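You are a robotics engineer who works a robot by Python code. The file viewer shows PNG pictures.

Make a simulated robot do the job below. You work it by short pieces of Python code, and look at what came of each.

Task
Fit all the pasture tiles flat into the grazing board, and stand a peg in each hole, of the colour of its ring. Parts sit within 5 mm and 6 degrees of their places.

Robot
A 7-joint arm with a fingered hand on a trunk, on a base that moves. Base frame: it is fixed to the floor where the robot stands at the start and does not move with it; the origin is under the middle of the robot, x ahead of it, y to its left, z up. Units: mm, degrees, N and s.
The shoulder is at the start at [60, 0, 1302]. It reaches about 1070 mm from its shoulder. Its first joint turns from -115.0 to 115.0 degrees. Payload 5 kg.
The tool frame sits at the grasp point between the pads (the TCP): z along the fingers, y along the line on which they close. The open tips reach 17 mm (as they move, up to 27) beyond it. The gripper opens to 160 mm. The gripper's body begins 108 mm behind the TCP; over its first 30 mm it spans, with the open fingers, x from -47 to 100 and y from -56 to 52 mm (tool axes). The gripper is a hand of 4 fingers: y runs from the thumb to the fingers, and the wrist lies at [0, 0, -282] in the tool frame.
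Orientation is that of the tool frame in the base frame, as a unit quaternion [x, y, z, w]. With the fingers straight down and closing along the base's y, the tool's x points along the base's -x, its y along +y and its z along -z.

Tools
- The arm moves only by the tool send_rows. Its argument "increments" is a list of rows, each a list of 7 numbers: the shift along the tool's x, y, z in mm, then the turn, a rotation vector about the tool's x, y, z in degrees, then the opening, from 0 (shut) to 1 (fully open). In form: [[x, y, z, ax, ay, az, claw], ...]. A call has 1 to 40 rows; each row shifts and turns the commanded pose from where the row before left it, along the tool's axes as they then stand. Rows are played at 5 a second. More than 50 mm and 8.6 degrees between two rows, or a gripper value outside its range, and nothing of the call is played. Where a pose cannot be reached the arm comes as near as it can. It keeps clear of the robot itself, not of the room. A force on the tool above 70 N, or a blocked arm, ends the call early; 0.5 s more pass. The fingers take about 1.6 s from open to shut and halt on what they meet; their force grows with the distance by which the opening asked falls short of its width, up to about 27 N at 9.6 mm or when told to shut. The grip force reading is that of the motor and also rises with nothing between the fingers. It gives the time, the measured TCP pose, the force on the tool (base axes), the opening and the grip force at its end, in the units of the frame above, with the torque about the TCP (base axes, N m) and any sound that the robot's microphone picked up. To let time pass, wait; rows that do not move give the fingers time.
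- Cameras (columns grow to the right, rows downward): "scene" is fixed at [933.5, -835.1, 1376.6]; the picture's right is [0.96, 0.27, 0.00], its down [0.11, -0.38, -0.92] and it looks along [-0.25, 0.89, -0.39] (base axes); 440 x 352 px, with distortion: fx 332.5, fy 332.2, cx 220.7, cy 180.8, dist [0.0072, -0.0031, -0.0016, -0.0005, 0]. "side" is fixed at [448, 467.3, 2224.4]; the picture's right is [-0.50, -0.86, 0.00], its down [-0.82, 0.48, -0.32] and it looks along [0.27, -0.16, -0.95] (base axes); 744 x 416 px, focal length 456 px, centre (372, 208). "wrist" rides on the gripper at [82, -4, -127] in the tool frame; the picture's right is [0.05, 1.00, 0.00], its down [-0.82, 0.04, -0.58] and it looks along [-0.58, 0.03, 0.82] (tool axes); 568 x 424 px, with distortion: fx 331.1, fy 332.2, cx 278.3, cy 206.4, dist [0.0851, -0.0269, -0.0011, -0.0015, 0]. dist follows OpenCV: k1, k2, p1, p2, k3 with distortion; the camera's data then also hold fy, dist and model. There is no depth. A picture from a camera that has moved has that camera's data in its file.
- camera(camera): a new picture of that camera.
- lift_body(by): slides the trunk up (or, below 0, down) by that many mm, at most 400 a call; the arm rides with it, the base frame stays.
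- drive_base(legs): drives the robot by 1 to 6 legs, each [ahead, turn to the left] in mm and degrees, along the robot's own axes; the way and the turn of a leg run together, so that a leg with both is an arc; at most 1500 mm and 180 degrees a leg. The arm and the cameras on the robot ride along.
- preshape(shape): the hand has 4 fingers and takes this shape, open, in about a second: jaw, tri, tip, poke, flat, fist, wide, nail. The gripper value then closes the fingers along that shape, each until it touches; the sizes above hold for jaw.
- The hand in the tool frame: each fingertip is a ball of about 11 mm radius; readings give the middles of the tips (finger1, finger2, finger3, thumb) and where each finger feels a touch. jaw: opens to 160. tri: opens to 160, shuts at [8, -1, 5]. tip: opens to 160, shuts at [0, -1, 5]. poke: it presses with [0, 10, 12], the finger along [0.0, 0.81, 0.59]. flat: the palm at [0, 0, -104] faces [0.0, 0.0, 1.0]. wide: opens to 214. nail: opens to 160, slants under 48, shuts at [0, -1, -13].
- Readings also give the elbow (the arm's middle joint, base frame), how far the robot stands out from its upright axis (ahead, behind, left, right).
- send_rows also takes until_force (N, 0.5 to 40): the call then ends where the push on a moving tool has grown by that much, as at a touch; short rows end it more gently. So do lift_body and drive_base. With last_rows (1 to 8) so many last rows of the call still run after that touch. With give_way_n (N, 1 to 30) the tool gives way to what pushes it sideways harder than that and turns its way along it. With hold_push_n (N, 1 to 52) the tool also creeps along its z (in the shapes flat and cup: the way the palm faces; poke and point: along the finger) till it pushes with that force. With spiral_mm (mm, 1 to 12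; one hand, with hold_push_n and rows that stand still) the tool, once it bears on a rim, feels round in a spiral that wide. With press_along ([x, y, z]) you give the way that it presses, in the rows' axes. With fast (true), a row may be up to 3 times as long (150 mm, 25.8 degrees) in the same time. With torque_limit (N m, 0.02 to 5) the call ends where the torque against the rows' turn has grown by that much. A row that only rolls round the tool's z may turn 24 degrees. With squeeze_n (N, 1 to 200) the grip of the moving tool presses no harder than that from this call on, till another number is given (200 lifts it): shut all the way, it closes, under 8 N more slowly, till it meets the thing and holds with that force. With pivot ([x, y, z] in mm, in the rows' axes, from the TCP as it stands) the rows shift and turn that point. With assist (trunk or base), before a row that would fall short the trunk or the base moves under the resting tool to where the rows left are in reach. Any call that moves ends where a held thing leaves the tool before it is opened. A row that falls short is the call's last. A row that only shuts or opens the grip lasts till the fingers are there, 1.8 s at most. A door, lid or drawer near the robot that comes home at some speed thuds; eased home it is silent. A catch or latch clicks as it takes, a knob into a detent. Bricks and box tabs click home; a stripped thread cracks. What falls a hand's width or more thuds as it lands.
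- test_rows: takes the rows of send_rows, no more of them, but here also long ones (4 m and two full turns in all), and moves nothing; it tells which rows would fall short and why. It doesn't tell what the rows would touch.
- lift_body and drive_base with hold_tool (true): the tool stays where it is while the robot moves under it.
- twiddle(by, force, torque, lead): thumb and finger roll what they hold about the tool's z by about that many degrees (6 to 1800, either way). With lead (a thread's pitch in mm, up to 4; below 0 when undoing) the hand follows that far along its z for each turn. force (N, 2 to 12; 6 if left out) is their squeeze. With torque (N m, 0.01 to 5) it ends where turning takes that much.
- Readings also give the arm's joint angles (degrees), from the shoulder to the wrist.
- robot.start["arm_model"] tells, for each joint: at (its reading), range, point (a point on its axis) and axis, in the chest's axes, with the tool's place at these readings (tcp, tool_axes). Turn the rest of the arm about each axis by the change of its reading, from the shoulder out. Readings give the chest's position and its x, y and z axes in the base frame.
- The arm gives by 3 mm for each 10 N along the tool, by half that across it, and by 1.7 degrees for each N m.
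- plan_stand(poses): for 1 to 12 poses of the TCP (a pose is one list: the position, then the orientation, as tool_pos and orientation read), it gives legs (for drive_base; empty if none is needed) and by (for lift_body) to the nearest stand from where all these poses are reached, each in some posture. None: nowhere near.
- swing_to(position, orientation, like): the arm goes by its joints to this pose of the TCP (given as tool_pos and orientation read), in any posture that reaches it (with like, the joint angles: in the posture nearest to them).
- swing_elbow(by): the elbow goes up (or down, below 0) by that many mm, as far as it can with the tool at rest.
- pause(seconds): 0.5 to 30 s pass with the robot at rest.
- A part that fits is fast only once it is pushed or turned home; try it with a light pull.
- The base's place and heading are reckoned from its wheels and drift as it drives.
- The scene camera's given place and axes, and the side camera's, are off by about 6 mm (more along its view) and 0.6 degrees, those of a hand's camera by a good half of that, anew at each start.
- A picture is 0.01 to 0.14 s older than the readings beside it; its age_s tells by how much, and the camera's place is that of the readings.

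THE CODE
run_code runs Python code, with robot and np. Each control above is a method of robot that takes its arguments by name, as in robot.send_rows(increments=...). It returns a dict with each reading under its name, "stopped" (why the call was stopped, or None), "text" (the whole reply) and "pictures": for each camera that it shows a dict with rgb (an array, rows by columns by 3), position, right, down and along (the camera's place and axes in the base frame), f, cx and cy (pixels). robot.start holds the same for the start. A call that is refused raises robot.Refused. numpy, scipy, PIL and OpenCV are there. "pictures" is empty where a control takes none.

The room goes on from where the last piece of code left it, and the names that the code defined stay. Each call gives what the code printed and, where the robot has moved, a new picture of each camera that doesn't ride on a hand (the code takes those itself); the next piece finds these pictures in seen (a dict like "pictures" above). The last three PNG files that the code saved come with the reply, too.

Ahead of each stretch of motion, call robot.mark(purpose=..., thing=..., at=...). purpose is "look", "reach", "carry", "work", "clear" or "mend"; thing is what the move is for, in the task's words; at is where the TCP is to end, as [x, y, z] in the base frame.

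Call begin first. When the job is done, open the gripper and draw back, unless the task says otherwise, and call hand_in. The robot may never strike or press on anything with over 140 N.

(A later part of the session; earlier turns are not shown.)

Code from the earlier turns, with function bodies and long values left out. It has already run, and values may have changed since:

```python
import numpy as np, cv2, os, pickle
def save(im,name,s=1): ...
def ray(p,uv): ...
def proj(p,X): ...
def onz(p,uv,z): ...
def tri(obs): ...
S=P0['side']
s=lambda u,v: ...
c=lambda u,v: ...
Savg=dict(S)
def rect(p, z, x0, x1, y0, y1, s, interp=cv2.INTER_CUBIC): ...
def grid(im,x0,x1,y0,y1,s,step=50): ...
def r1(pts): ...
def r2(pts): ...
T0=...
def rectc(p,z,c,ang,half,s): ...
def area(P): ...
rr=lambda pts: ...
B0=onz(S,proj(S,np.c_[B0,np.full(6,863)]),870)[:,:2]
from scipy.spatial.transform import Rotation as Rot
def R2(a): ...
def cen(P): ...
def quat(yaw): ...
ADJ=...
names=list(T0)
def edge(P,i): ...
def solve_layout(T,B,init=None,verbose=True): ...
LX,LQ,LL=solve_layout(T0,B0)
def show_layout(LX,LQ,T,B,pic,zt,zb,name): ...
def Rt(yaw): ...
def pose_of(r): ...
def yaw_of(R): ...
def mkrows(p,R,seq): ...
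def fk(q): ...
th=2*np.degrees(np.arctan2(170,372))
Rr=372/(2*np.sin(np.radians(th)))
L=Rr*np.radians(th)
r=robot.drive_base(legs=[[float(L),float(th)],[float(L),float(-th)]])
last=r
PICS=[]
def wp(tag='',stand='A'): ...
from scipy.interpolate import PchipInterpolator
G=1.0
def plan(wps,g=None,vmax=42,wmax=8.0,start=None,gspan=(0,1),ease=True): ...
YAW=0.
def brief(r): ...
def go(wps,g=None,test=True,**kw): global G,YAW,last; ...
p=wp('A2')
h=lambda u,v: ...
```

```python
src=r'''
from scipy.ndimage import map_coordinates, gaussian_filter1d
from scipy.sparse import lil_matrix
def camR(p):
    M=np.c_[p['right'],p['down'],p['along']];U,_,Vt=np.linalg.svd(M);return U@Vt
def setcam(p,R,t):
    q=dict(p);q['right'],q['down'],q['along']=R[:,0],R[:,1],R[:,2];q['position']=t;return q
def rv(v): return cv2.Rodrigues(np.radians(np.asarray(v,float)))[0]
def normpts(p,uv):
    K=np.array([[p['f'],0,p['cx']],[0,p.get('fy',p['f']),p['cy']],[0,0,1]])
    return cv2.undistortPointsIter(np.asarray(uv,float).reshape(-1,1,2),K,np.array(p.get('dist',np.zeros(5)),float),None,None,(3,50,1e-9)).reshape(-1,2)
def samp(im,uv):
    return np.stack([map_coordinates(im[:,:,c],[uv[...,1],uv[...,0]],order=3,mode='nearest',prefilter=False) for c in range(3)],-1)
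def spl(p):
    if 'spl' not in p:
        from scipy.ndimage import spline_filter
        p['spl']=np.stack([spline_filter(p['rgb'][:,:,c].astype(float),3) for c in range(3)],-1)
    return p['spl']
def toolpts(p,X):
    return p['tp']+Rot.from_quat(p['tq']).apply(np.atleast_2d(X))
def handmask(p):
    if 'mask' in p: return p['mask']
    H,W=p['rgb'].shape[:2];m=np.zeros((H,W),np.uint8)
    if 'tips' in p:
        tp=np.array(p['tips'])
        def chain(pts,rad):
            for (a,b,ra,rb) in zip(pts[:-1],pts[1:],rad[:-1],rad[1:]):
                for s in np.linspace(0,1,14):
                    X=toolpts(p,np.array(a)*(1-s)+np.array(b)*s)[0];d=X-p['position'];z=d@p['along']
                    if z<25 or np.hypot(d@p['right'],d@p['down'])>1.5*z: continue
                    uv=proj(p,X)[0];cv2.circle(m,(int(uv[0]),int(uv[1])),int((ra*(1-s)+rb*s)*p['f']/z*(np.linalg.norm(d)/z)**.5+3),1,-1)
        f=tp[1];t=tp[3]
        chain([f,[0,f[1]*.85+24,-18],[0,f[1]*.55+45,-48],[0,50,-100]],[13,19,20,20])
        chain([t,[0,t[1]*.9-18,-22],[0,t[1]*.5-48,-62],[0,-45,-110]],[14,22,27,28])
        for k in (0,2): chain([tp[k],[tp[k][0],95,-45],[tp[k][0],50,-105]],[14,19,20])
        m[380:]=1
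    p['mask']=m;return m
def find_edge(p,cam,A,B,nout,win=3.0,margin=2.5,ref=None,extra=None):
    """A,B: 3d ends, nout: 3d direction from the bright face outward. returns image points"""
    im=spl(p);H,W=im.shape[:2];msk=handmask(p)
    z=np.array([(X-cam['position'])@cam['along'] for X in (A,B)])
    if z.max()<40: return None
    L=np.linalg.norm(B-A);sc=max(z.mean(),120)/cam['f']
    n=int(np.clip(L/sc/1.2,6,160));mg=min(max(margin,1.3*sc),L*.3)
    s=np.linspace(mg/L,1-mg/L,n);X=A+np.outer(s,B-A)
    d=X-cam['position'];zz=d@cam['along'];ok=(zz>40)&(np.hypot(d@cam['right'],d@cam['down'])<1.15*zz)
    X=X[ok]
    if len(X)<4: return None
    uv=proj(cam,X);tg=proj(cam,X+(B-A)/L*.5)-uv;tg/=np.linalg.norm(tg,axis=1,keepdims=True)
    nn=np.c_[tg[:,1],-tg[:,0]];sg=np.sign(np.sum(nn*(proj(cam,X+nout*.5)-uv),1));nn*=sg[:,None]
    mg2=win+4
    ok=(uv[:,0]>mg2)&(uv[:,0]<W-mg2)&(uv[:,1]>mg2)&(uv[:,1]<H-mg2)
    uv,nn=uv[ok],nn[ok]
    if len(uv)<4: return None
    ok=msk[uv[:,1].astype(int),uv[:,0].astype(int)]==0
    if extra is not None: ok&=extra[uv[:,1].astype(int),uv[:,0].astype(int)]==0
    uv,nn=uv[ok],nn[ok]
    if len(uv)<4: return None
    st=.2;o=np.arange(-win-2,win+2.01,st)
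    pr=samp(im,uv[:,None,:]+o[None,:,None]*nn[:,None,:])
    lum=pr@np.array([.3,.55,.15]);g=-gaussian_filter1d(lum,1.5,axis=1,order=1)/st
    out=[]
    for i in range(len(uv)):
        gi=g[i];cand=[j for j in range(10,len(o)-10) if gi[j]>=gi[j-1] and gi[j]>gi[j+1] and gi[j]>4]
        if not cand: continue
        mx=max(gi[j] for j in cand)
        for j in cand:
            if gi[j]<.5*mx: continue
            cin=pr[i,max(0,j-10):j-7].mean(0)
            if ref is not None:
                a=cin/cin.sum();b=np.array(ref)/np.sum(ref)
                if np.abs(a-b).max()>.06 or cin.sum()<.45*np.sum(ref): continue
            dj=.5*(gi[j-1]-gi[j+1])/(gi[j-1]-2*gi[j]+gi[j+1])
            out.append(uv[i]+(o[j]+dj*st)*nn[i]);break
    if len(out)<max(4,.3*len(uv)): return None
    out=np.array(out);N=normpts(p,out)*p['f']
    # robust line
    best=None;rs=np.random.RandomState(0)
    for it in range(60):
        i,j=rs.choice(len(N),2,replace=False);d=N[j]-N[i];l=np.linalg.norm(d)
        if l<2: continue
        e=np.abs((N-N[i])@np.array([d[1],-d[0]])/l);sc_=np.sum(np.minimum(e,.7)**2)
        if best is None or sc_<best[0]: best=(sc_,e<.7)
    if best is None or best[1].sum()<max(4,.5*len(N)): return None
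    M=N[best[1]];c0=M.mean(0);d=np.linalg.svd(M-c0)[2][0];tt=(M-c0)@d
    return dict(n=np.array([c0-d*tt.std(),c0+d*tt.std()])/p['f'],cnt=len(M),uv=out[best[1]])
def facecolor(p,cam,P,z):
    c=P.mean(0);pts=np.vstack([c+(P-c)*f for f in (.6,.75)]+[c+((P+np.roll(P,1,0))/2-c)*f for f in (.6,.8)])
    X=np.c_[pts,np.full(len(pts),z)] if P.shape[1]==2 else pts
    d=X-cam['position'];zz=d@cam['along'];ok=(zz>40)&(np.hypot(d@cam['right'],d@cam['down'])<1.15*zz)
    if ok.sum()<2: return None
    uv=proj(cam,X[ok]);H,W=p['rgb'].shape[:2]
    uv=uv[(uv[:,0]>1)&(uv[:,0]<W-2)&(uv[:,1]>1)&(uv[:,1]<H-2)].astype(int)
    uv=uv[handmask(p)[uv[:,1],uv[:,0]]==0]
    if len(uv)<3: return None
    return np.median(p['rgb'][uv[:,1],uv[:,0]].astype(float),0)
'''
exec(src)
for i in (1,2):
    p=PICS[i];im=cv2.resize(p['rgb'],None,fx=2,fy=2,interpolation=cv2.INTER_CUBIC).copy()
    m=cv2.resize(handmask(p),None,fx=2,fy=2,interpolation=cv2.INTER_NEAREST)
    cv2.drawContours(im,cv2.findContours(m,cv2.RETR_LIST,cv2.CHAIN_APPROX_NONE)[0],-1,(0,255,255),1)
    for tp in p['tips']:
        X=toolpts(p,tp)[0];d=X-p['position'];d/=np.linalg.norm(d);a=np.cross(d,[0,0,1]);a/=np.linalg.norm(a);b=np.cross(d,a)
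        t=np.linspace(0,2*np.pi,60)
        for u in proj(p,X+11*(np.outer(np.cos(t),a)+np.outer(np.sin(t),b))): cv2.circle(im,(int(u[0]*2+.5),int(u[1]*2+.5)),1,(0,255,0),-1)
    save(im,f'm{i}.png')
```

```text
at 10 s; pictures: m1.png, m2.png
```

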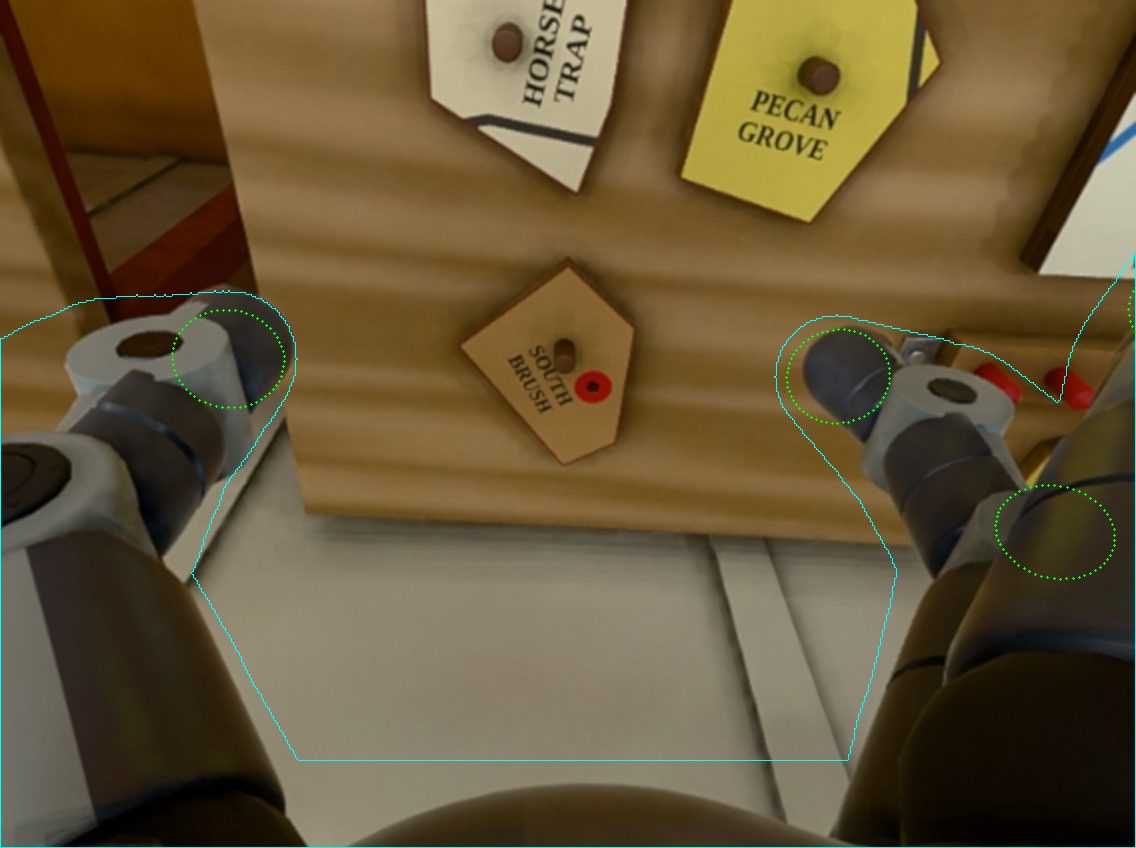

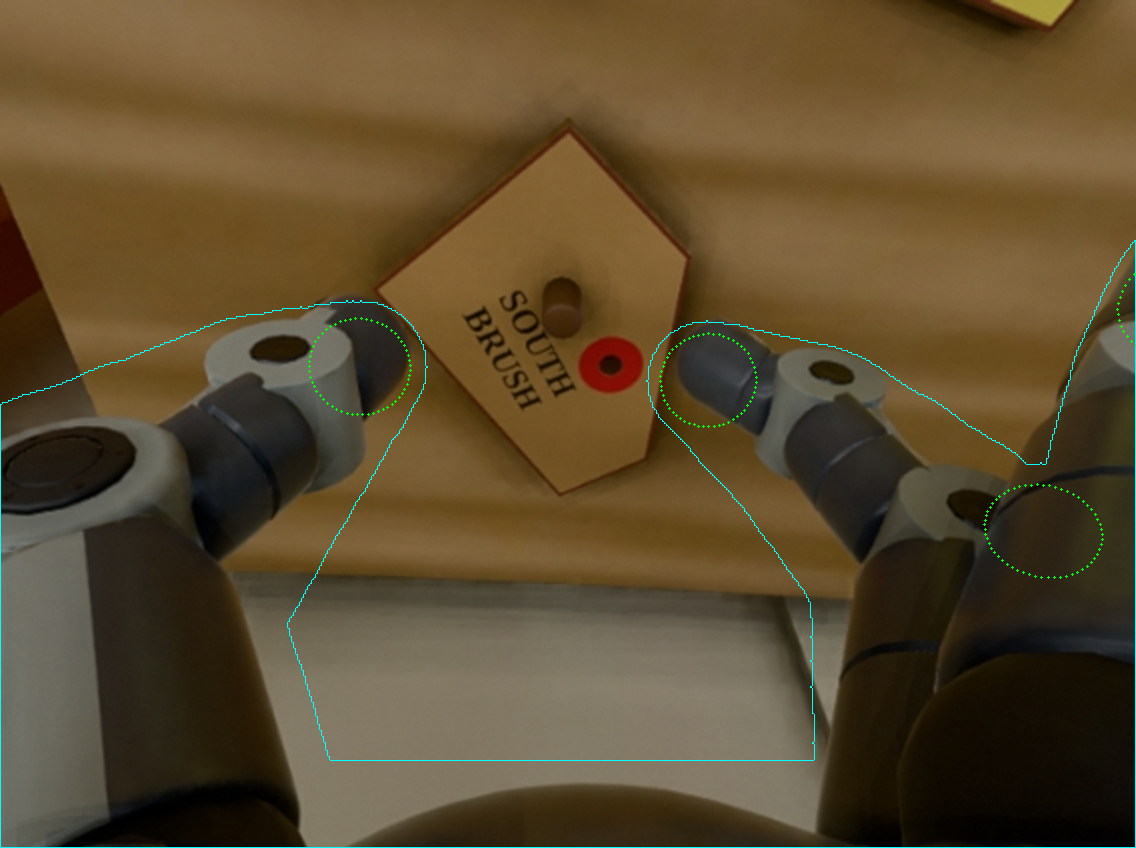

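```python
src2=r'''
# ---- state: dict of named parameter blocks
def poly_world(St,k,state):
    if k=='B': return St['B'].reshape(-1,2),St['zb'][0]
    if k=='O': return St['O'].reshape(-1,2),St['zb'][0]
    P=St['T_'+k].reshape(-1,2)
    if state=='init': return P,St['zt'][0]
    x=St['P_'+k+'_'+state];return (P-C0[k])@R2(x[2]).T+x[:2],St['zp'][0]
def pt_world(St,k,state,X):
    if state=='init': return np.r_[X,St['zt'][0]]
    x=St['P_'+k+'_'+state];return np.r_[(X-C0[k])@R2(x[2]).T+x[:2],St['zp'][0]]
def stand_T(St,s):
    if s=='A': return np.eye(3),np.zeros(3)
    x=St['S_'+s];R=rv([x[4],x[5],x[2]]);c=np.array([820,370,870.])
    return R,c-R@c+np.array([x[0],x[1],x[3]])
def cam_Rt(St,p,noise=True):
    if 'R0' not in p: p['R0']=camR(p)
    R=p['R0'];t=p['position'];kind=p['kind'];x=St['C_'+kind]
    t=t+R@x[:3];R=R@rv(x[3:])
    if kind=='wrist':
        if noise and 'N_'+p['tag'] in St:
            n=St['N_'+p['tag']];dR=rv(n[3:]);t=p['tp']+dR@(t-p['tp'])+n[:3];R=dR@R
        Rs,ts=stand_T(St,p['stand']);R=Rs@R;t=Rs@t+ts
    return R,t
def cam(p,noise=True):
    R,t=cam_Rt(St,p,noise);return setcam(p,R,t)
def heldmask(p):
    m=np.zeros(p['rgb'].shape[:2],np.uint8)
    if p.get('heldpoly') is not None:
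        cv2.fillPoly(m,[cv2.convexHull(np.round(p['heldpoly']).astype(np.int32))[:,0]],1);m=cv2.dilate(m,np.ones((15,15),np.uint8))
    return m
def detect(p,win=3.0,only=None):
    c=cam(p);obs=[];ex=heldmask(p)
    for k in ['B','O']+names:
        if only is not None and k not in only: continue
        state='init' if k in 'BO' else p['state'].get(k,'init')
        if state=='held': continue
        P,z=poly_world(St,k,state)
        if k in ('B','O'): ref=p.get('refB',np.array([200,200,175.]))
        else:
            ref=facecolor(p,c,P,z)
            if ref is None: continue
            if k in FACE and p['kind']=='wrist':
                if np.abs(ref/ref.sum()-FACE[k]/FACE[k].sum()).max()>.05: ref=FACE[k]*.8
        for i in range(len(P)):
            a,b,d,n,L=edge(P,i)
            if k=='B': n=-n
            e=find_edge(p,c,np.r_[a,z],np.r_[b,z],np.r_[n,0],win=win,ref=ref,extra=ex)
            if e is not None: e.update(k=k,i=i,state=state);obs.append(e)
    p['obs']=obs;return obs
def pic_res(St,p):
    if not p['obs']: return np.zeros(0)
    R,t=cam_Rt(St,p);cache={};A=[];B=[];sg=[];bi=[]
    kind=p['kind']
    for e in p['obs']:
        k=e['k']
        if k not in cache: cache[k]=poly_world(St,k,e['state'])
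        P,z=cache[k];a=P[e['i']];b=P[(e['i']+1)%len(P)]
        A.append((a[0],a[1],z));B.append((b[0],b[1],z));sg.append(-1. if k=='B' else 1.);bi.append(St['b_'+kind][0 if k in('B','O') else 1])
    A=np.array(A);B=np.array(B)
    l=np.cross((A-t)@R,(B-t)@R);l/=np.hypot(l[:,0],l[:,1])[:,None]
    N=np.array([e['n'] for e in p['obs']]);cnt=np.array([e['cnt'] for e in p['obs']])
    r=(N[:,:,0]*l[:,:1]+N[:,:,1]*l[:,1:2]+l[:,2:3])*p['f']*(np.array(sg)*ORI)[:,None]-np.array(bi)[:,None]
    sig=np.sqrt(SIG[kind]**2+.5**2/cnt*2)
    return (r/sig[:,None]).ravel()
def pic_keys(p):
    ks={'C_'+p['kind'],'b_'+p['kind']}
    if p['kind']=='wrist':
        ks.add('N_'+p['tag'])
        if p['stand']!='A': ks.add('S_'+p['stand'])
    for e in p['obs']:
        k=e['k']
        if k in('B','O'): ks|={k,'zb'}
        else:
            ks.add('T_'+k);ks|={'zt'} if e['state']=='init' else {'zp','P_'+k+'_'+e['state']}
    return ks
def adj_res(St):
    Q={k:(St['T_'+k].reshape(-1,2)-C0[k])@R2(St['L_'+k][2]).T+St['L_'+k][:2] for k in names};Q['B']=St['B'].reshape(-1,2)
    o=[]
    for a,i,b,j in ADJ:
        p0,p1,d,n,L=edge(Q[a],i);q0,q1,e,m,M=edge(Q[b],j)
        if b=='B': g=[(q0-p0)@m-St['gap'][1],(q0-p1)@m-St['gap'][1]]
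        else:
            nn=(n-m)/np.linalg.norm(n-m);g=[(q1-p0)@nn-St['gap'][0],(q0-p1)@nn-St['gap'][0]]
        o+=g
    return np.array(o)/ADJSIG
def solve(free=None,iters=6,pics=None,verbose=True,useadj=True):
    global COV,IDX
    pics=[p for p in (ALL if pics is None else pics) if p.get('obs') and not p.get('skip')]
    terms=[((lambda S_,p=p:pic_res(S_,p)),pic_keys(p),True) for p in pics]
    if useadj: terms.append((adj_res,{'B','gap'}|{'T_'+k for k in names}|{'L_'+k for k in names},True))
    terms+=EXTRA
    keys=[k for k in St if free is None or k in free]
    IDX={};n=0
    for k in keys: IDX[k]=slice(n,n+len(St[k]));n+=len(St[k])
    for it in range(iters):
        H=np.zeros((n,n));g=np.zeros(n);cost=0
        for f,ks,rob in terms:
            ks=[k for k in ks if k in IDX]
            if not ks: continue
            r0=f(St);w=1/np.sqrt(1+(r0/2.)**2) if rob else np.ones(len(r0));cols=[];ix=[]
            for k in ks:
                for j in range(len(St[k])):
                    o=St[k][j];St[k][j]=o+1e-4;cols.append((f(St)-r0)/1e-4*w);St[k][j]=o;ix.append(IDX[k].start+j)
            J=np.array(cols).T;H[np.ix_(ix,ix)]+=J.T@J;g[ix]+=J.T@(r0*w);cost+=np.sum((r0*w)**2)
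        for k in keys:
            m,sg=PR[k];ix=np.arange(IDX[k].start,IDX[k].stop);sg=np.broadcast_to(sg,St[k].shape)
            H[ix,ix]+=1/sg**2;g[ix]+=(St[k]-m)/sg**2
        dx=-np.linalg.solve(H,g)
        for k in keys: St[k]=St[k]+dx[IDX[k]]
        if np.abs(dx).max()<.03: break
    COV=np.linalg.inv(H)
    if verbose: print('cost %.0f step %.2f'%(cost,np.abs(dx).max()),' '.join('%s:%d/%.1f'%(p['tag'],len(p['obs']),np.sqrt(np.mean(pic_res(St,p)**2))) for p in pics[-14:]))
def sd(k): return np.sqrt(np.diag(COV)[IDX[k]]) if k in IDX else 0
def rep(*ks):
    for k in ks: print(k,np.round(St[k],2),'+-',np.round(sd(k),2))
def addp(k,v,sg): St[k]=np.array(v,float).ravel().copy();PR[k]=(St[k].copy(),np.array(sg,float))
def reg(p):
    p['kind']='wrist';p.setdefault('state',dict(STATE));addp('N_'+p['tag'],np.zeros(6),NSIG);ALL.append(p)
def overlay(p,s=2,name='o.png',box=None):
    im=cv2.resize(p['rgb'],None,fx=s,fy=s,interpolation=cv2.INTER_CUBIC).copy();c=cam(p)
    def dots(X,col):
        d=X-c['position'];z=d@c['along'];X=X[(z>40)&(np.hypot(d@c['right'],d@c['down'])<1.15*z)]
        if len(X):
            for u in proj(c,X): 
                x,y=int((u[0]+.5)*s),int((u[1]+.5)*s)
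                if 0<=x<im.shape[1] and 0<=y<im.shape[0]: im[y:y+1,x:x+1]=col
    for k in ['B','O']+names:
        st='init' if k in('B','O') else p['state'].get(k,'init')
        if st=='held': continue
        P,z=poly_world(St,k,st)
        for i in range(len(P)):
            t=np.linspace(0,1,int(np.linalg.norm(P[i]-P[i-1])*1.5))[:,None];dots(np.c_[P[i]*t+P[i-1]*(1-t),np.full(len(t),z)],(0,255,255))
    for e in p.get('obs',[]):
        for u in e['uv'][::2]: cv2.circle(im,(int((u[0]+.5)*s),int((u[1]+.5)*s)),1,(255,0,255),-1)
    if box: im=im[box[1]*s:box[3]*s,box[0]*s:box[2]*s]
    if name: save(im,name)
    return im
'''
exec(src2)
St={};PR={};ALL=[];EXTRA=[];STATE={};FACE={};SIG={'wrist':.15,'side':.15,'scene':.25};ADJSIG=.4;ORI=1.;NSIG=[.3,.3,.3,.06,.06,.06]
C0={k:cen(T0[k]) for k in names}
for i,k in enumerate(names):
    addp('T_'+k,T0[k],15);addp('L_'+k,LX[3*i:3*i+3],30)
addp('B',B0,15)
O0=onz(S,[s(522,578),s(919,372),s(1089,647),s(675,882)],870)[:,:2];addp('O',O0,15)
addp('zt',[863],6);addp('zb',[870],6);addp('zp',[871],6);addp('gap',[5,1],5)
addp('C_side',np.zeros(6),[6,6,10,.5,.5,.5]);addp('C_scene',np.zeros(6),[6,6,10,.5,.5,.5]);addp('C_wrist',np.zeros(6),[2.5,2.5,4,.3,.3,.3])
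for k in SIG: addp('b_'+k,[0,0],.25)
Savg.update(kind='side',tag='side0',state={});ALL.append(Savg)
for p in PICS: reg(p)
detect(Savg,win=2.0)
# sign check
print(np.mean(pic_res(St,Savg)))
for p in PICS: detect(p,win=7 if p['tag']=='A2' else 5)
solve();
for p in ALL: detect(p,win=2.0)
solve();rep('zt','zb','gap','C_side','C_wrist','b_side','b_wrist')
overlay(Savg,4,'o0.png',(110,70,540,390));overlay(PICS[0],2,'o1.png');overlay(PICS[2],2,'o2.png')
```

```text
0.3013070964921425
cost 37 step 1.61 side0:72/0.8 A0:23/0.4 A1:14/1.0 A2:5/0.2
cost 36 step 0.11 side0:73/0.9 A0:23/0.3 A1:15/0.3 A2:5/0.3
zt [867.46] +- [2.61]
zb [875.72] +- [2.63]
gap [5.81 0.2 ] +- [0.98 1.23]
C_side [-0.98 -2.53  5.77 -0.07  0.02  0.2 ] +- [4.22 3.83 3.54 0.15 0.16 0.14]
C_wrist [ 1.09 -0.47  4.22  0.04 -0.05 -0.03] +- [1.56 1.86 2.47 0.08 0.08 0.15]
b_side [-0.06  0.04] +- [0.12 0.06]
b_wrist [-0.04 -0.  ] +- [0.2  0.09]
at 10 s; pictures: o0.png, o1.png, o2.png
```

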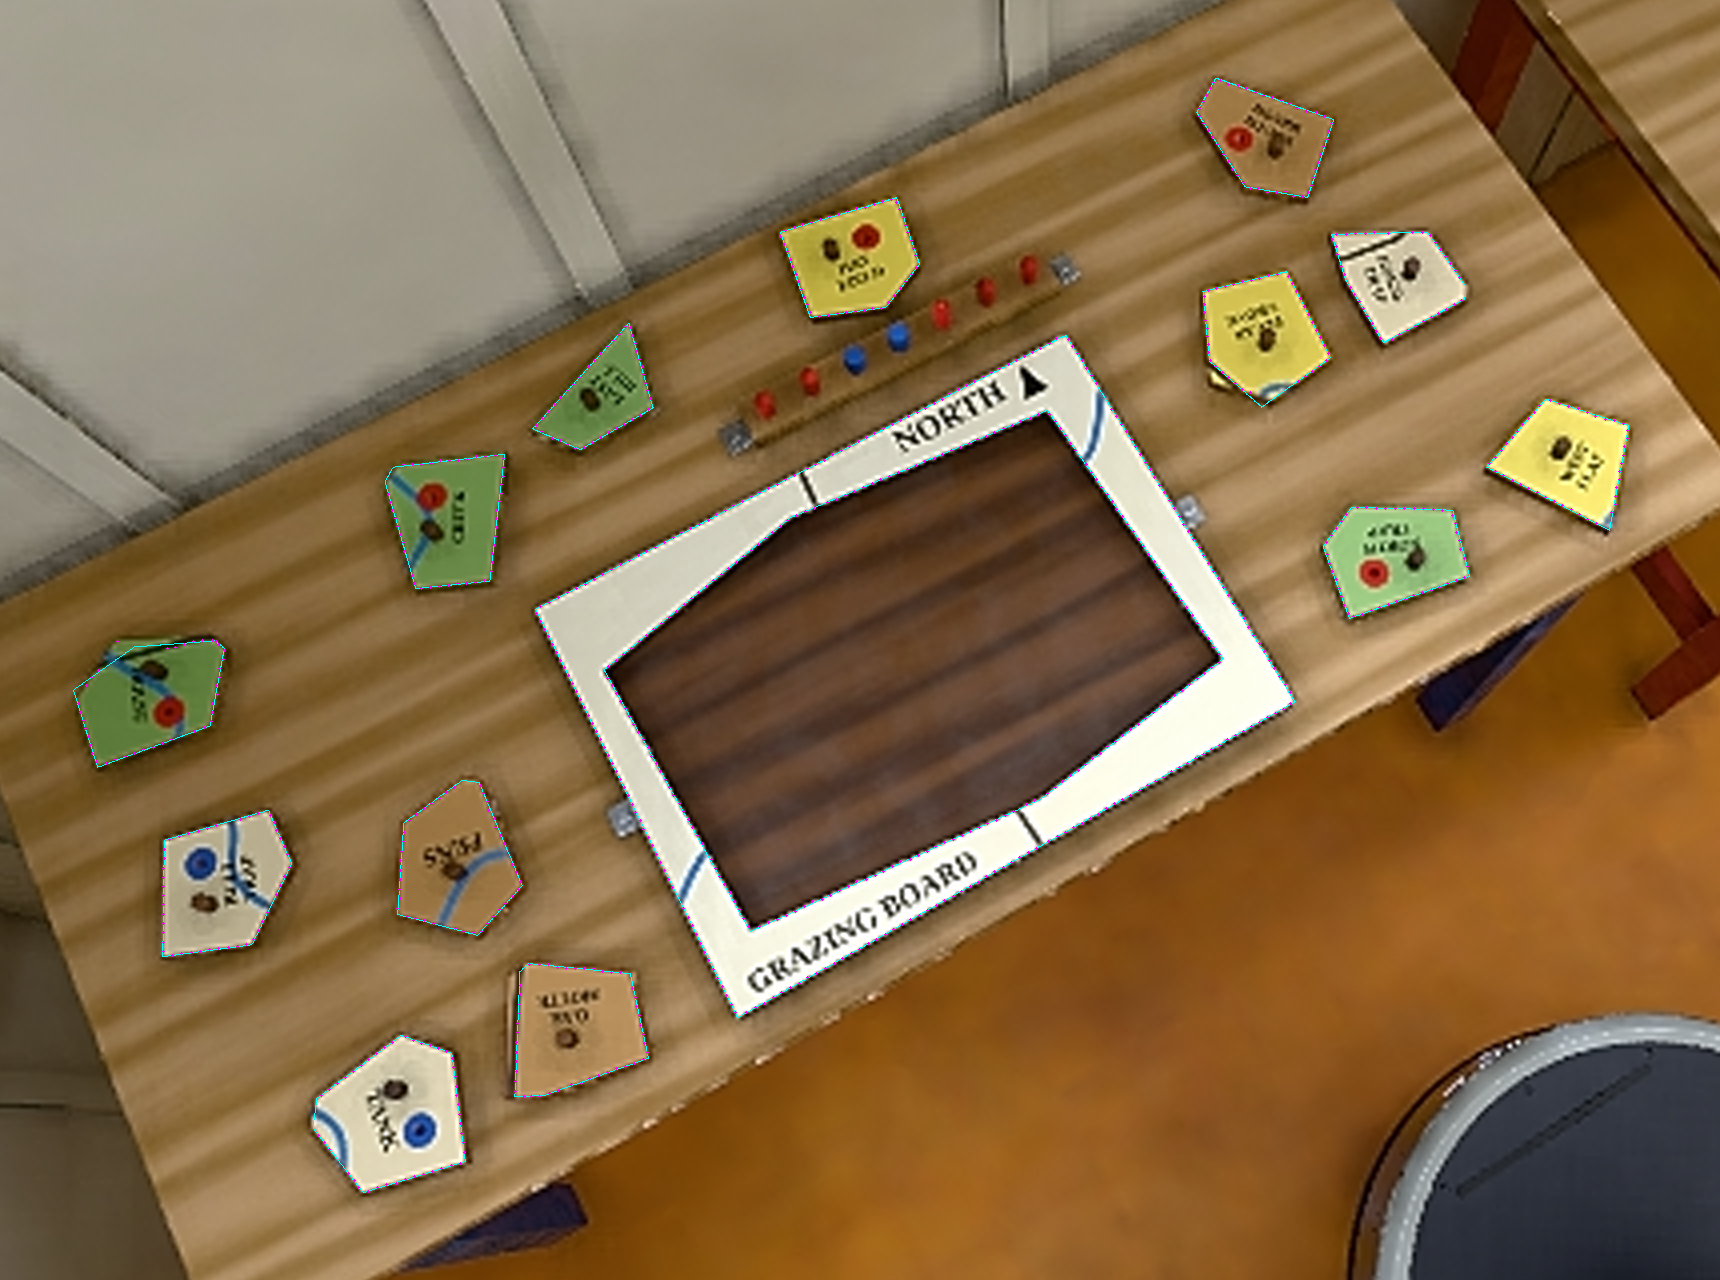

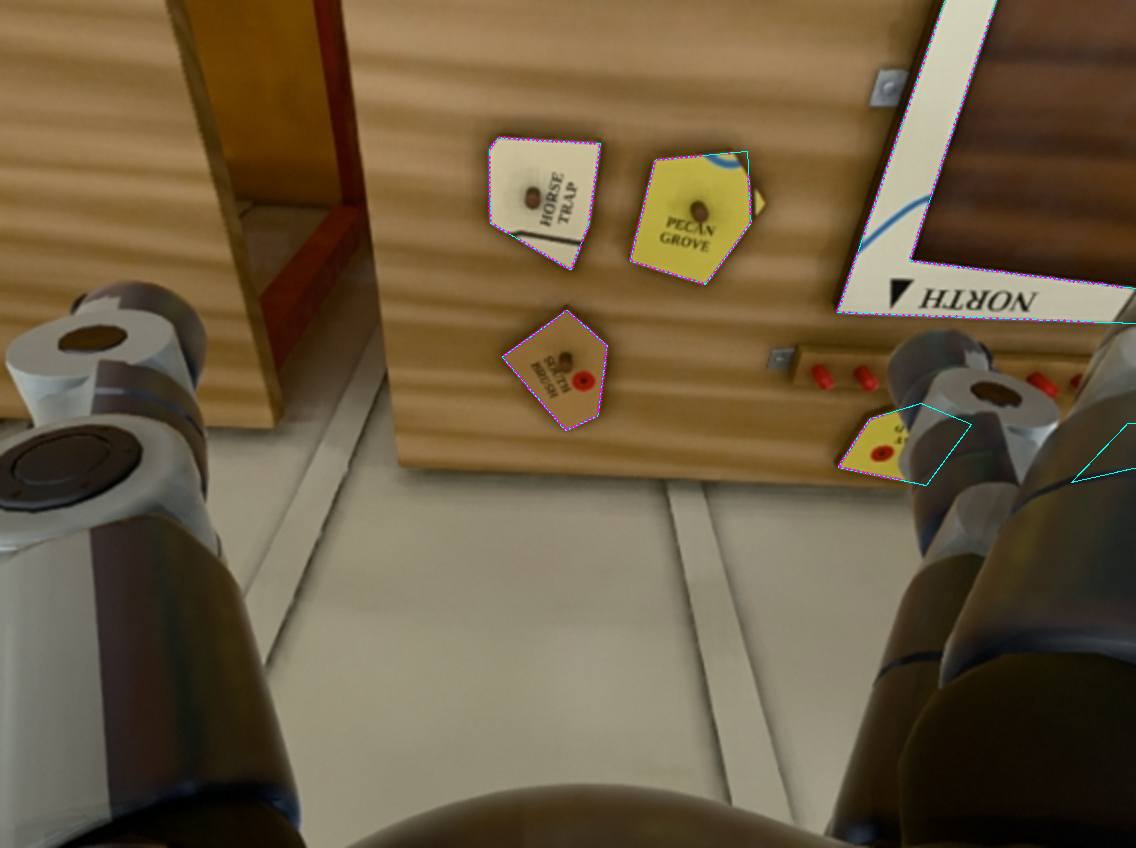

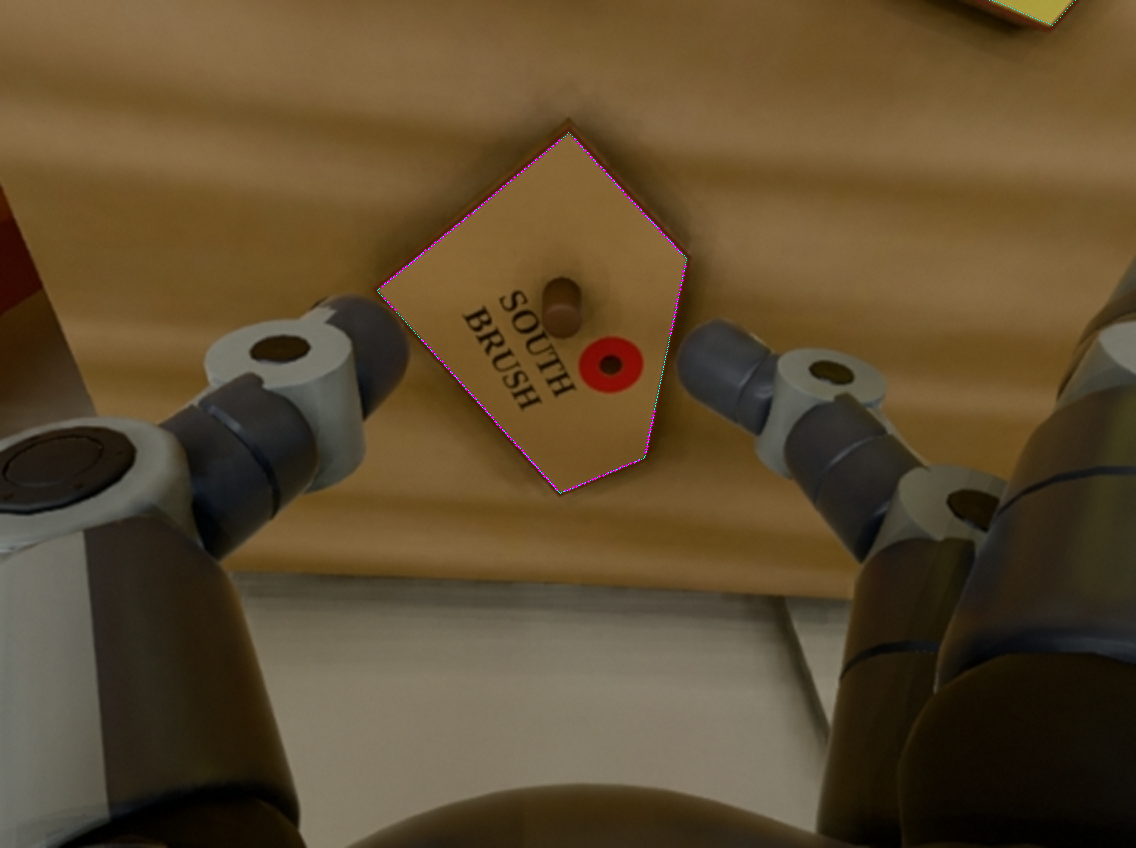

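```python
src3=r'''
BADFAR={('pecan',3),('spring',0),('oak',5),('oak',0),('spring',1)}
def det(p,win=2.0,only=None):
    detect(p,win,only)
    if p['kind']!='wrist': p['obs']=[e for e in p['obs'] if (e['k'],e['i']) not in BADFAR]
    else:
        hgt=p['position'][2]-865
        if hgt>420: p['obs']=[e for e in p['obs'] if (e['k'],e['i']) not in BADFAR]
def circ(c,r,z,n=48):
    t=np.linspace(0,2*np.pi,n,endpoint=False);return np.c_[c[0]+r*np.cos(t),c[1]+r*np.sin(t),np.full(n,z)]
def hull_score(p,c,X,feat):
    uv=proj(c,X).astype(np.float32);hl=cv2.convexHull(uv)[:,0].astype(float)
    hl=np.vstack([hl,hl[:1]]);sl=np.r_[0,np.cumsum(np.linalg.norm(np.diff(hl,axis=0),axis=1))]
    t=np.linspace(0,sl[-1],120,endpoint=False);q=np.c_[np.interp(t,sl,hl[:,0]),np.interp(t,sl,hl[:,1])]
    tg=np.roll(q,-1,0)-np.roll(q,1,0);tg/=np.linalg.norm(tg,axis=1,keepdims=True);nn=np.c_[tg[:,1],-tg[:,0]]
    nn*=np.sign(np.sum(nn*(q-q.mean(0)),1))[:,None]
    f=lambda u:map_coordinates(feat,[u[:,1],u[:,0]],order=3,mode='nearest',prefilter=False)
    d=f(q+.7*nn)-f(q-.7*nn)
    return np.mean(np.sign(d)*np.sqrt(np.abs(d)+1)-np.sign(d))
from scipy.optimize import minimize
def featimg(p,w): return spl(p)@np.array(w,float)
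def fit_shape(p,c,make,x0,feat,search=4,step=1.):
    best=None
    for dx in np.arange(-search,search+.1,step):
        for dy in np.arange(-search,search+.1,step):
            x=np.array(x0,float);x[:2]+=dx,dy;v=hull_score(p,c,make(x),feat)
            if best is None or v>best[0]:best=(v,x)
    x=best[1];r=minimize(lambda x:-hull_score(p,c,make(x),feat),x,method='Nelder-Mead',options=dict(xatol=.02,fatol=1e-3,initial_simplex=np.vstack([x,x+.6*np.eye(len(x))])))
    return r.x,-r.fun
def draw(p,c,Xs,s=6,half=45):
    u0=proj(c,Xs[0].mean(0))[0].astype(int)-half
    M=np.float32([[s,0,(.5-u0[0])*s-.5],[0,s,(.5-u0[1])*s-.5]])
    im=cv2.warpAffine(p['rgb'],M,(2*half*s,2*half*s),flags=cv2.INTER_CUBIC)
    for X in Xs:
        for u in proj(c,X): cv2.circle(im,(int((u[0]-u0[0]+.5)*s),int((u[1]-u0[1]+.5)*s)),1,(0,255,255),-1)
    return im
'''
exec(src3)
for k in ('pecan','spring','oak'): St['T_'+k]=T0[k].ravel()+(cen(St['T_horse'].reshape(-1,2))-cen(T0['horse']) if k=='pecan' else np.zeros(2)).tolist()*len(T0[k])
PR['C_side']=(np.zeros(6),np.array([9,9,10,.6,.6,.7]));PR['C_scene']=(np.zeros(6),np.array([9,9,10,.7,.7,.7]))
for p in ALL: p['obs']=[e for e in p['obs'] if (e['k'],e['i']) not in BADFAR]
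solve()
for it in range(2):
    for p in ALL: det(p,2.0)
    solve()
rep('zt','zb','gap','C_side','C_wrist','b_side','b_wrist')
print(np.round(adj_res(St)*ADJSIG,1))
zt=St['zt'][0];ims=[]
for p in PICS[1:]:
    c=cam(p)
    mk=lambda x:np.vstack([circ(x,x[2],zt),circ(x,x[2],zt+x[3])])
    x0=onz(c,[(281,159)] if p['tag']=='A2' else [(282,181)],zt+20)[0]
    x,v=fit_shape(p,c,mk,[x0[0],x0[1],6.5,20],featimg(p,[.3,.6,.1]));print('knob',x,v)
    mr=lambda x:circ(x,x[2],zt)
    x0=onz(c,[(305,182)] if p['tag']=='A2' else [(296,193)],zt)[0]
    y,v=fit_shape(p,c,mr,[x0[0],x0[1],11.5],featimg(p,[-.5,1,0]));print('ring',y,v)
    z,v=fit_shape(p,c,mr,[y[0],y[1],4],featimg(p,[1,0,0]),search=1);print('hole',z,v)
    ims.append(draw(p,c,[mk(x),mr(y),mr(z)]))
save(np.hstack(ims),'k.png')
p=wp('A2b');print(p['tp'],np.abs(p['rgb'].astype(int)-PICS[2]['rgb']).mean());save(p['rgb'][120:260,130:430],'k2.png',4);PICS.pop();
```

```text
cost 12 step 0.16 side0:69/0.2 A0:22/0.3 A1:14/0.3 A2:5/0.2
cost 12 step 0.03 side0:69/0.2 A0:22/0.3 A1:15/0.3 A2:5/0.2
cost 12 step 0.02 side0:69/0.2 A0:22/0.3 A1:15/0.3 A2:5/0.2
zt [867.43] +- [2.62]
zb [876.06] +- [2.65]
gap [4.3 1.6] +- [1.12 1.33]
C_side [-1.6  -2.21  7.04 -0.05  0.05  0.2 ] +- [5.07 4.49 3.6  0.17 0.19 0.14]
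C_wrist [ 1.08 -0.33  4.12  0.06 -0.04 -0.03] +- [1.58 1.87 2.48 0.09 0.08 0.15]
b_side [-0.05  0.  ] +- [0.12 0.06]
b_wrist [-0.03 -0.  ] +- [0.2  0.09]
[-0.   0.  -0.  -0.1  0.   0.  -0.  -0.  -0.   0.   0.1  0.1 -0.  -0.
  0.1  0.1  0.  -0.  -0.1  0.  -0.  -0.   0.  -0.  -0.  -0.   0.   0.
 -0.   0.  -0.1 -0.   0.   0.  -0.  -0.  -0.   0.  -0.  -0.   0.   0.
 -0.   0.   0.   0.   0.   0.  -0.  -0.  -0.  -0.  -0.  -0.   0.   0.
  0.   0.   0.   0.  -0.   0.  -0.  -0.   0.   0.   0.  -0.   0.   0.
 -0.   0.  -0.  -0.   0.   0.1  0.1  0.  -0.1 -0.  -0.  -0.  -0.  -0. ]
knob [1051.63842879 -105.3322875     6.17476019   18.76070803] 4.285756319005215
ring [1077.87664281  -86.54103722   11.31068667] 5.672813694577204
hole [1077.57020309  -86.56548559    3.63492028] 6.393894053688168
knob [1051.50852866 -105.51276529    6.1754006    22.61991836] 2.836802129262089
ring [1077.69944633  -86.56139463   11.39483238] 5.315428413710299
hole [1077.46019755  -86.64261915    3.94086342] 6.090426665491161
[1037.8 -109.   944.6] 2.5387863739038004
at 10 s; pictures: k.png, k2.png
```

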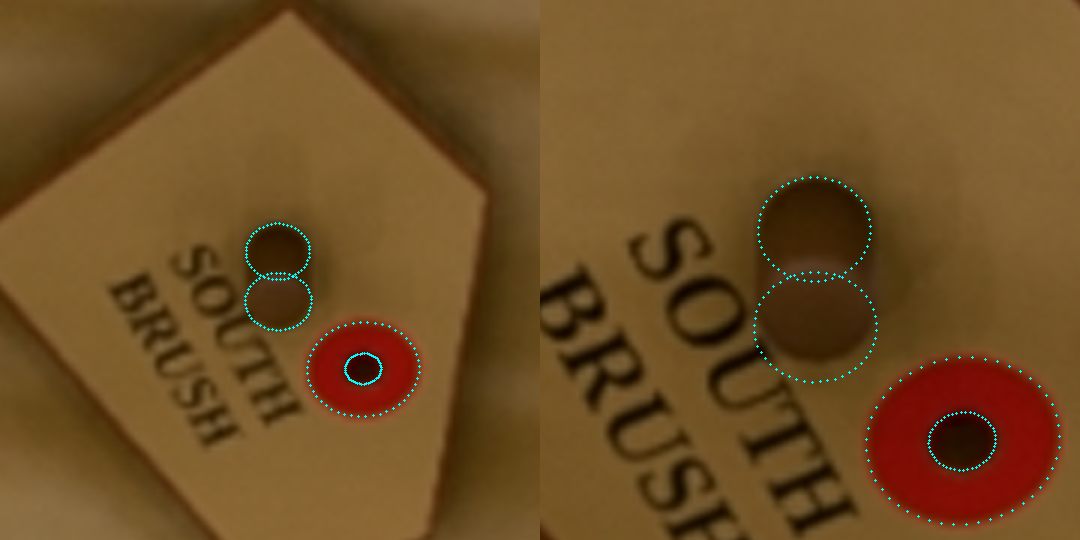

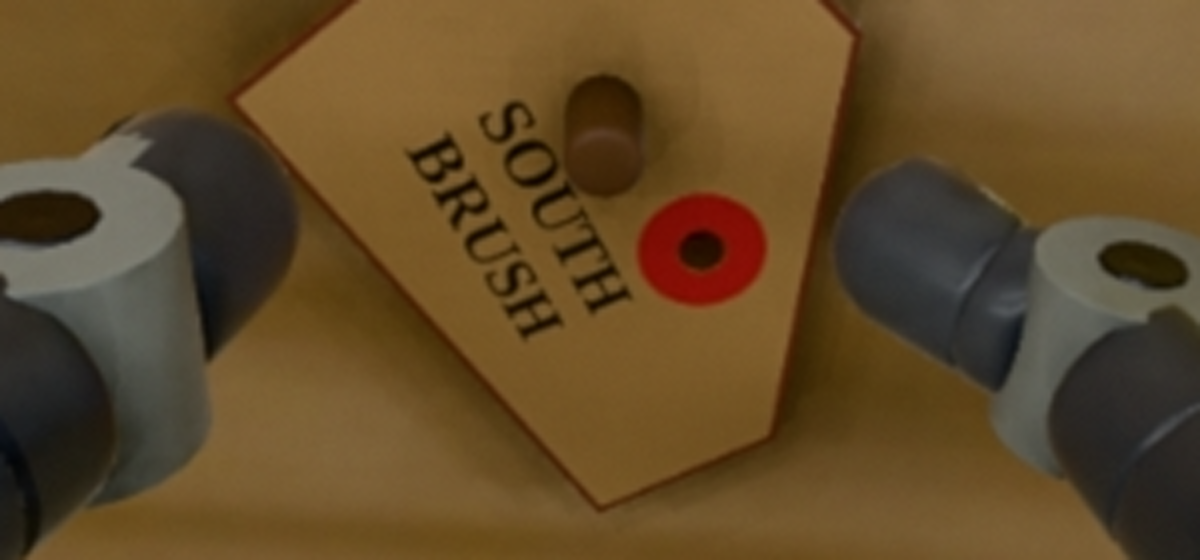

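```python
go([(1051,-103,922,-90)],g=0.25)
p=wp('A3');reg(p);det(p,9);solve();det(p,2);solve();rep('zt','zb','gap','C_wrist','N_A3')
overlay(p,2,'o.png')
print(last['fingertips'])
```

```text
t 12.9 pos [1051.8 -104.3  921. ] yaw -90.16 tilt [0.08 0.24] F [0.8, 0.1, 0.5] w 40.6 gf 0.1 q [31.4, 63.3, 14.0, 71.5, -31.7, 55.4, -28.7] stop None
    ["joints allow a turn about the tool's z of: [260.0, -150.0]"]
cost 13 step 0.11 side0:69/0.2 A0:22/0.3 A1:15/0.3 A2:5/0.2 A3:3/0.2
cost 13 step 0.03 side0:69/0.2 A0:22/0.3 A1:15/0.3 A2:5/0.2 A3:3/0.2
zt [866.96] +- [2.55]
zb [875.56] +- [2.58]
gap [4.23 1.61] +- [1.11 1.33]
C_wrist [ 0.36  0.36  4.88  0.06 -0.03 -0.07] +- [0.52 1.49 2.12 0.09 0.08 0.12]
N_A3 [-0.03 -0.    0.01  0.    0.    0.01] +- [0.3  0.3  0.3  0.06 0.06 0.06]
[[29.2, 122.2, -12.1], [0.6, 29.5, 5.6], [-29.9, 121.0, -12.1], [0.3, -33.4, 4.5]]
at 13 s; pictures: scene, side, o.png
```

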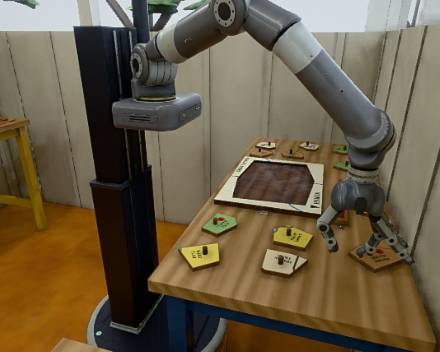

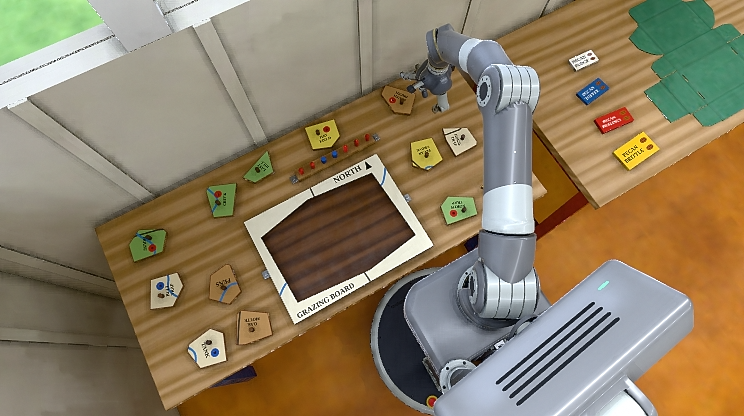

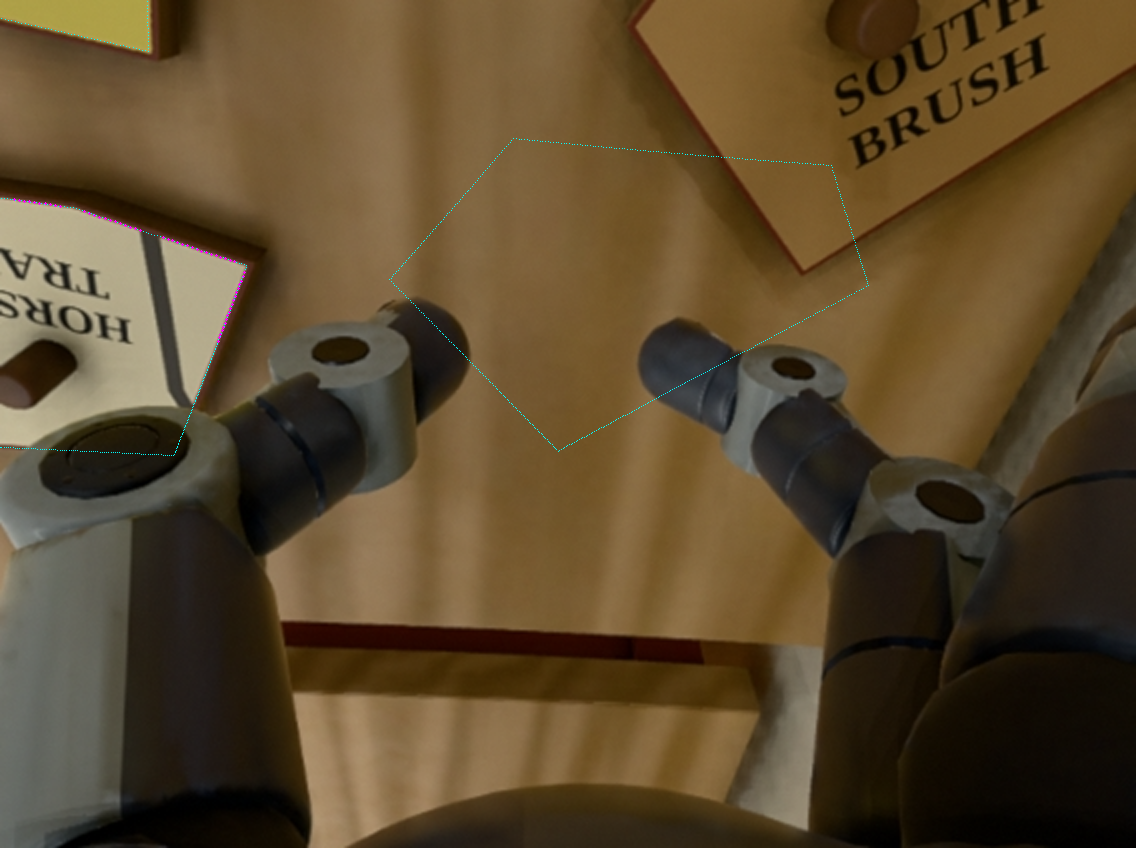

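```python
src4=r'''
def poly_world(St,k,state):
    if k=='B': return St['B'].reshape(-1,2),St['zb'][0]
    if k=='O': return St['O'].reshape(-1,2),St['zb'][0]
    P=St['T_'+k].reshape(-1,2)
    if state=='init': return P,St['zt'][0]
    x=St['P_'+k+'_'+state];return (P-C0[k])@R2(x[2]).T+x[:2],St['zt' if state[0]=='m' else 'zp'][0]
def pt_world(St,k,state,X):
    if state=='init': return np.r_[X,St['zt'][0]]
    x=St['P_'+k+'_'+state];return np.r_[(X-C0[k])@R2(x[2]).T+x[:2],St['zt' if state[0]=='m' else 'zp'][0]]
def pic_keys(p):
    ks={'C_'+p['kind'],'b_'+p['kind']}
    if p['kind']=='wrist':
        ks.add('N_'+p['tag'])
        if p['stand']!='A': ks.add('S_'+p['stand'])
    for e in p['obs']:
        k=e['k']
        if k in('B','O'): ks|={k,'zb'}
        else:
            ks.add('T_'+k);ks|={'zt'} if e['state']=='init' else {'zt' if e['state'][0]=='m' else 'zp','P_'+k+'_'+e['state']}
    return ks
def fixedpic(kind,tag,n=4):
    ps=[robot.camera(camera=kind)['pictures'][kind] for i in range(n)]
    p=dict(ps[0]);p['rgb']=np.mean([q['rgb'] for q in ps],0).round().astype(np.uint8);p.update(kind=kind,tag=tag,state=dict(STATE));return p
'''
exec(src4)
S1=fixedpic('side','side1');c=cam(S1)
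save(grid(rect(c,St['zt'][0],950,1240,-200,150,4),950,1240,-200,150,4),'r.png')
overlay(S1,4,'o0.png',(110,70,540,390))
C1=fixedpic('scene','scene1');save(C1['rgb'][170:320,280:440],'c.png',6)
```

```text
at 13 s; pictures: r.png, o0.png, c.png
```

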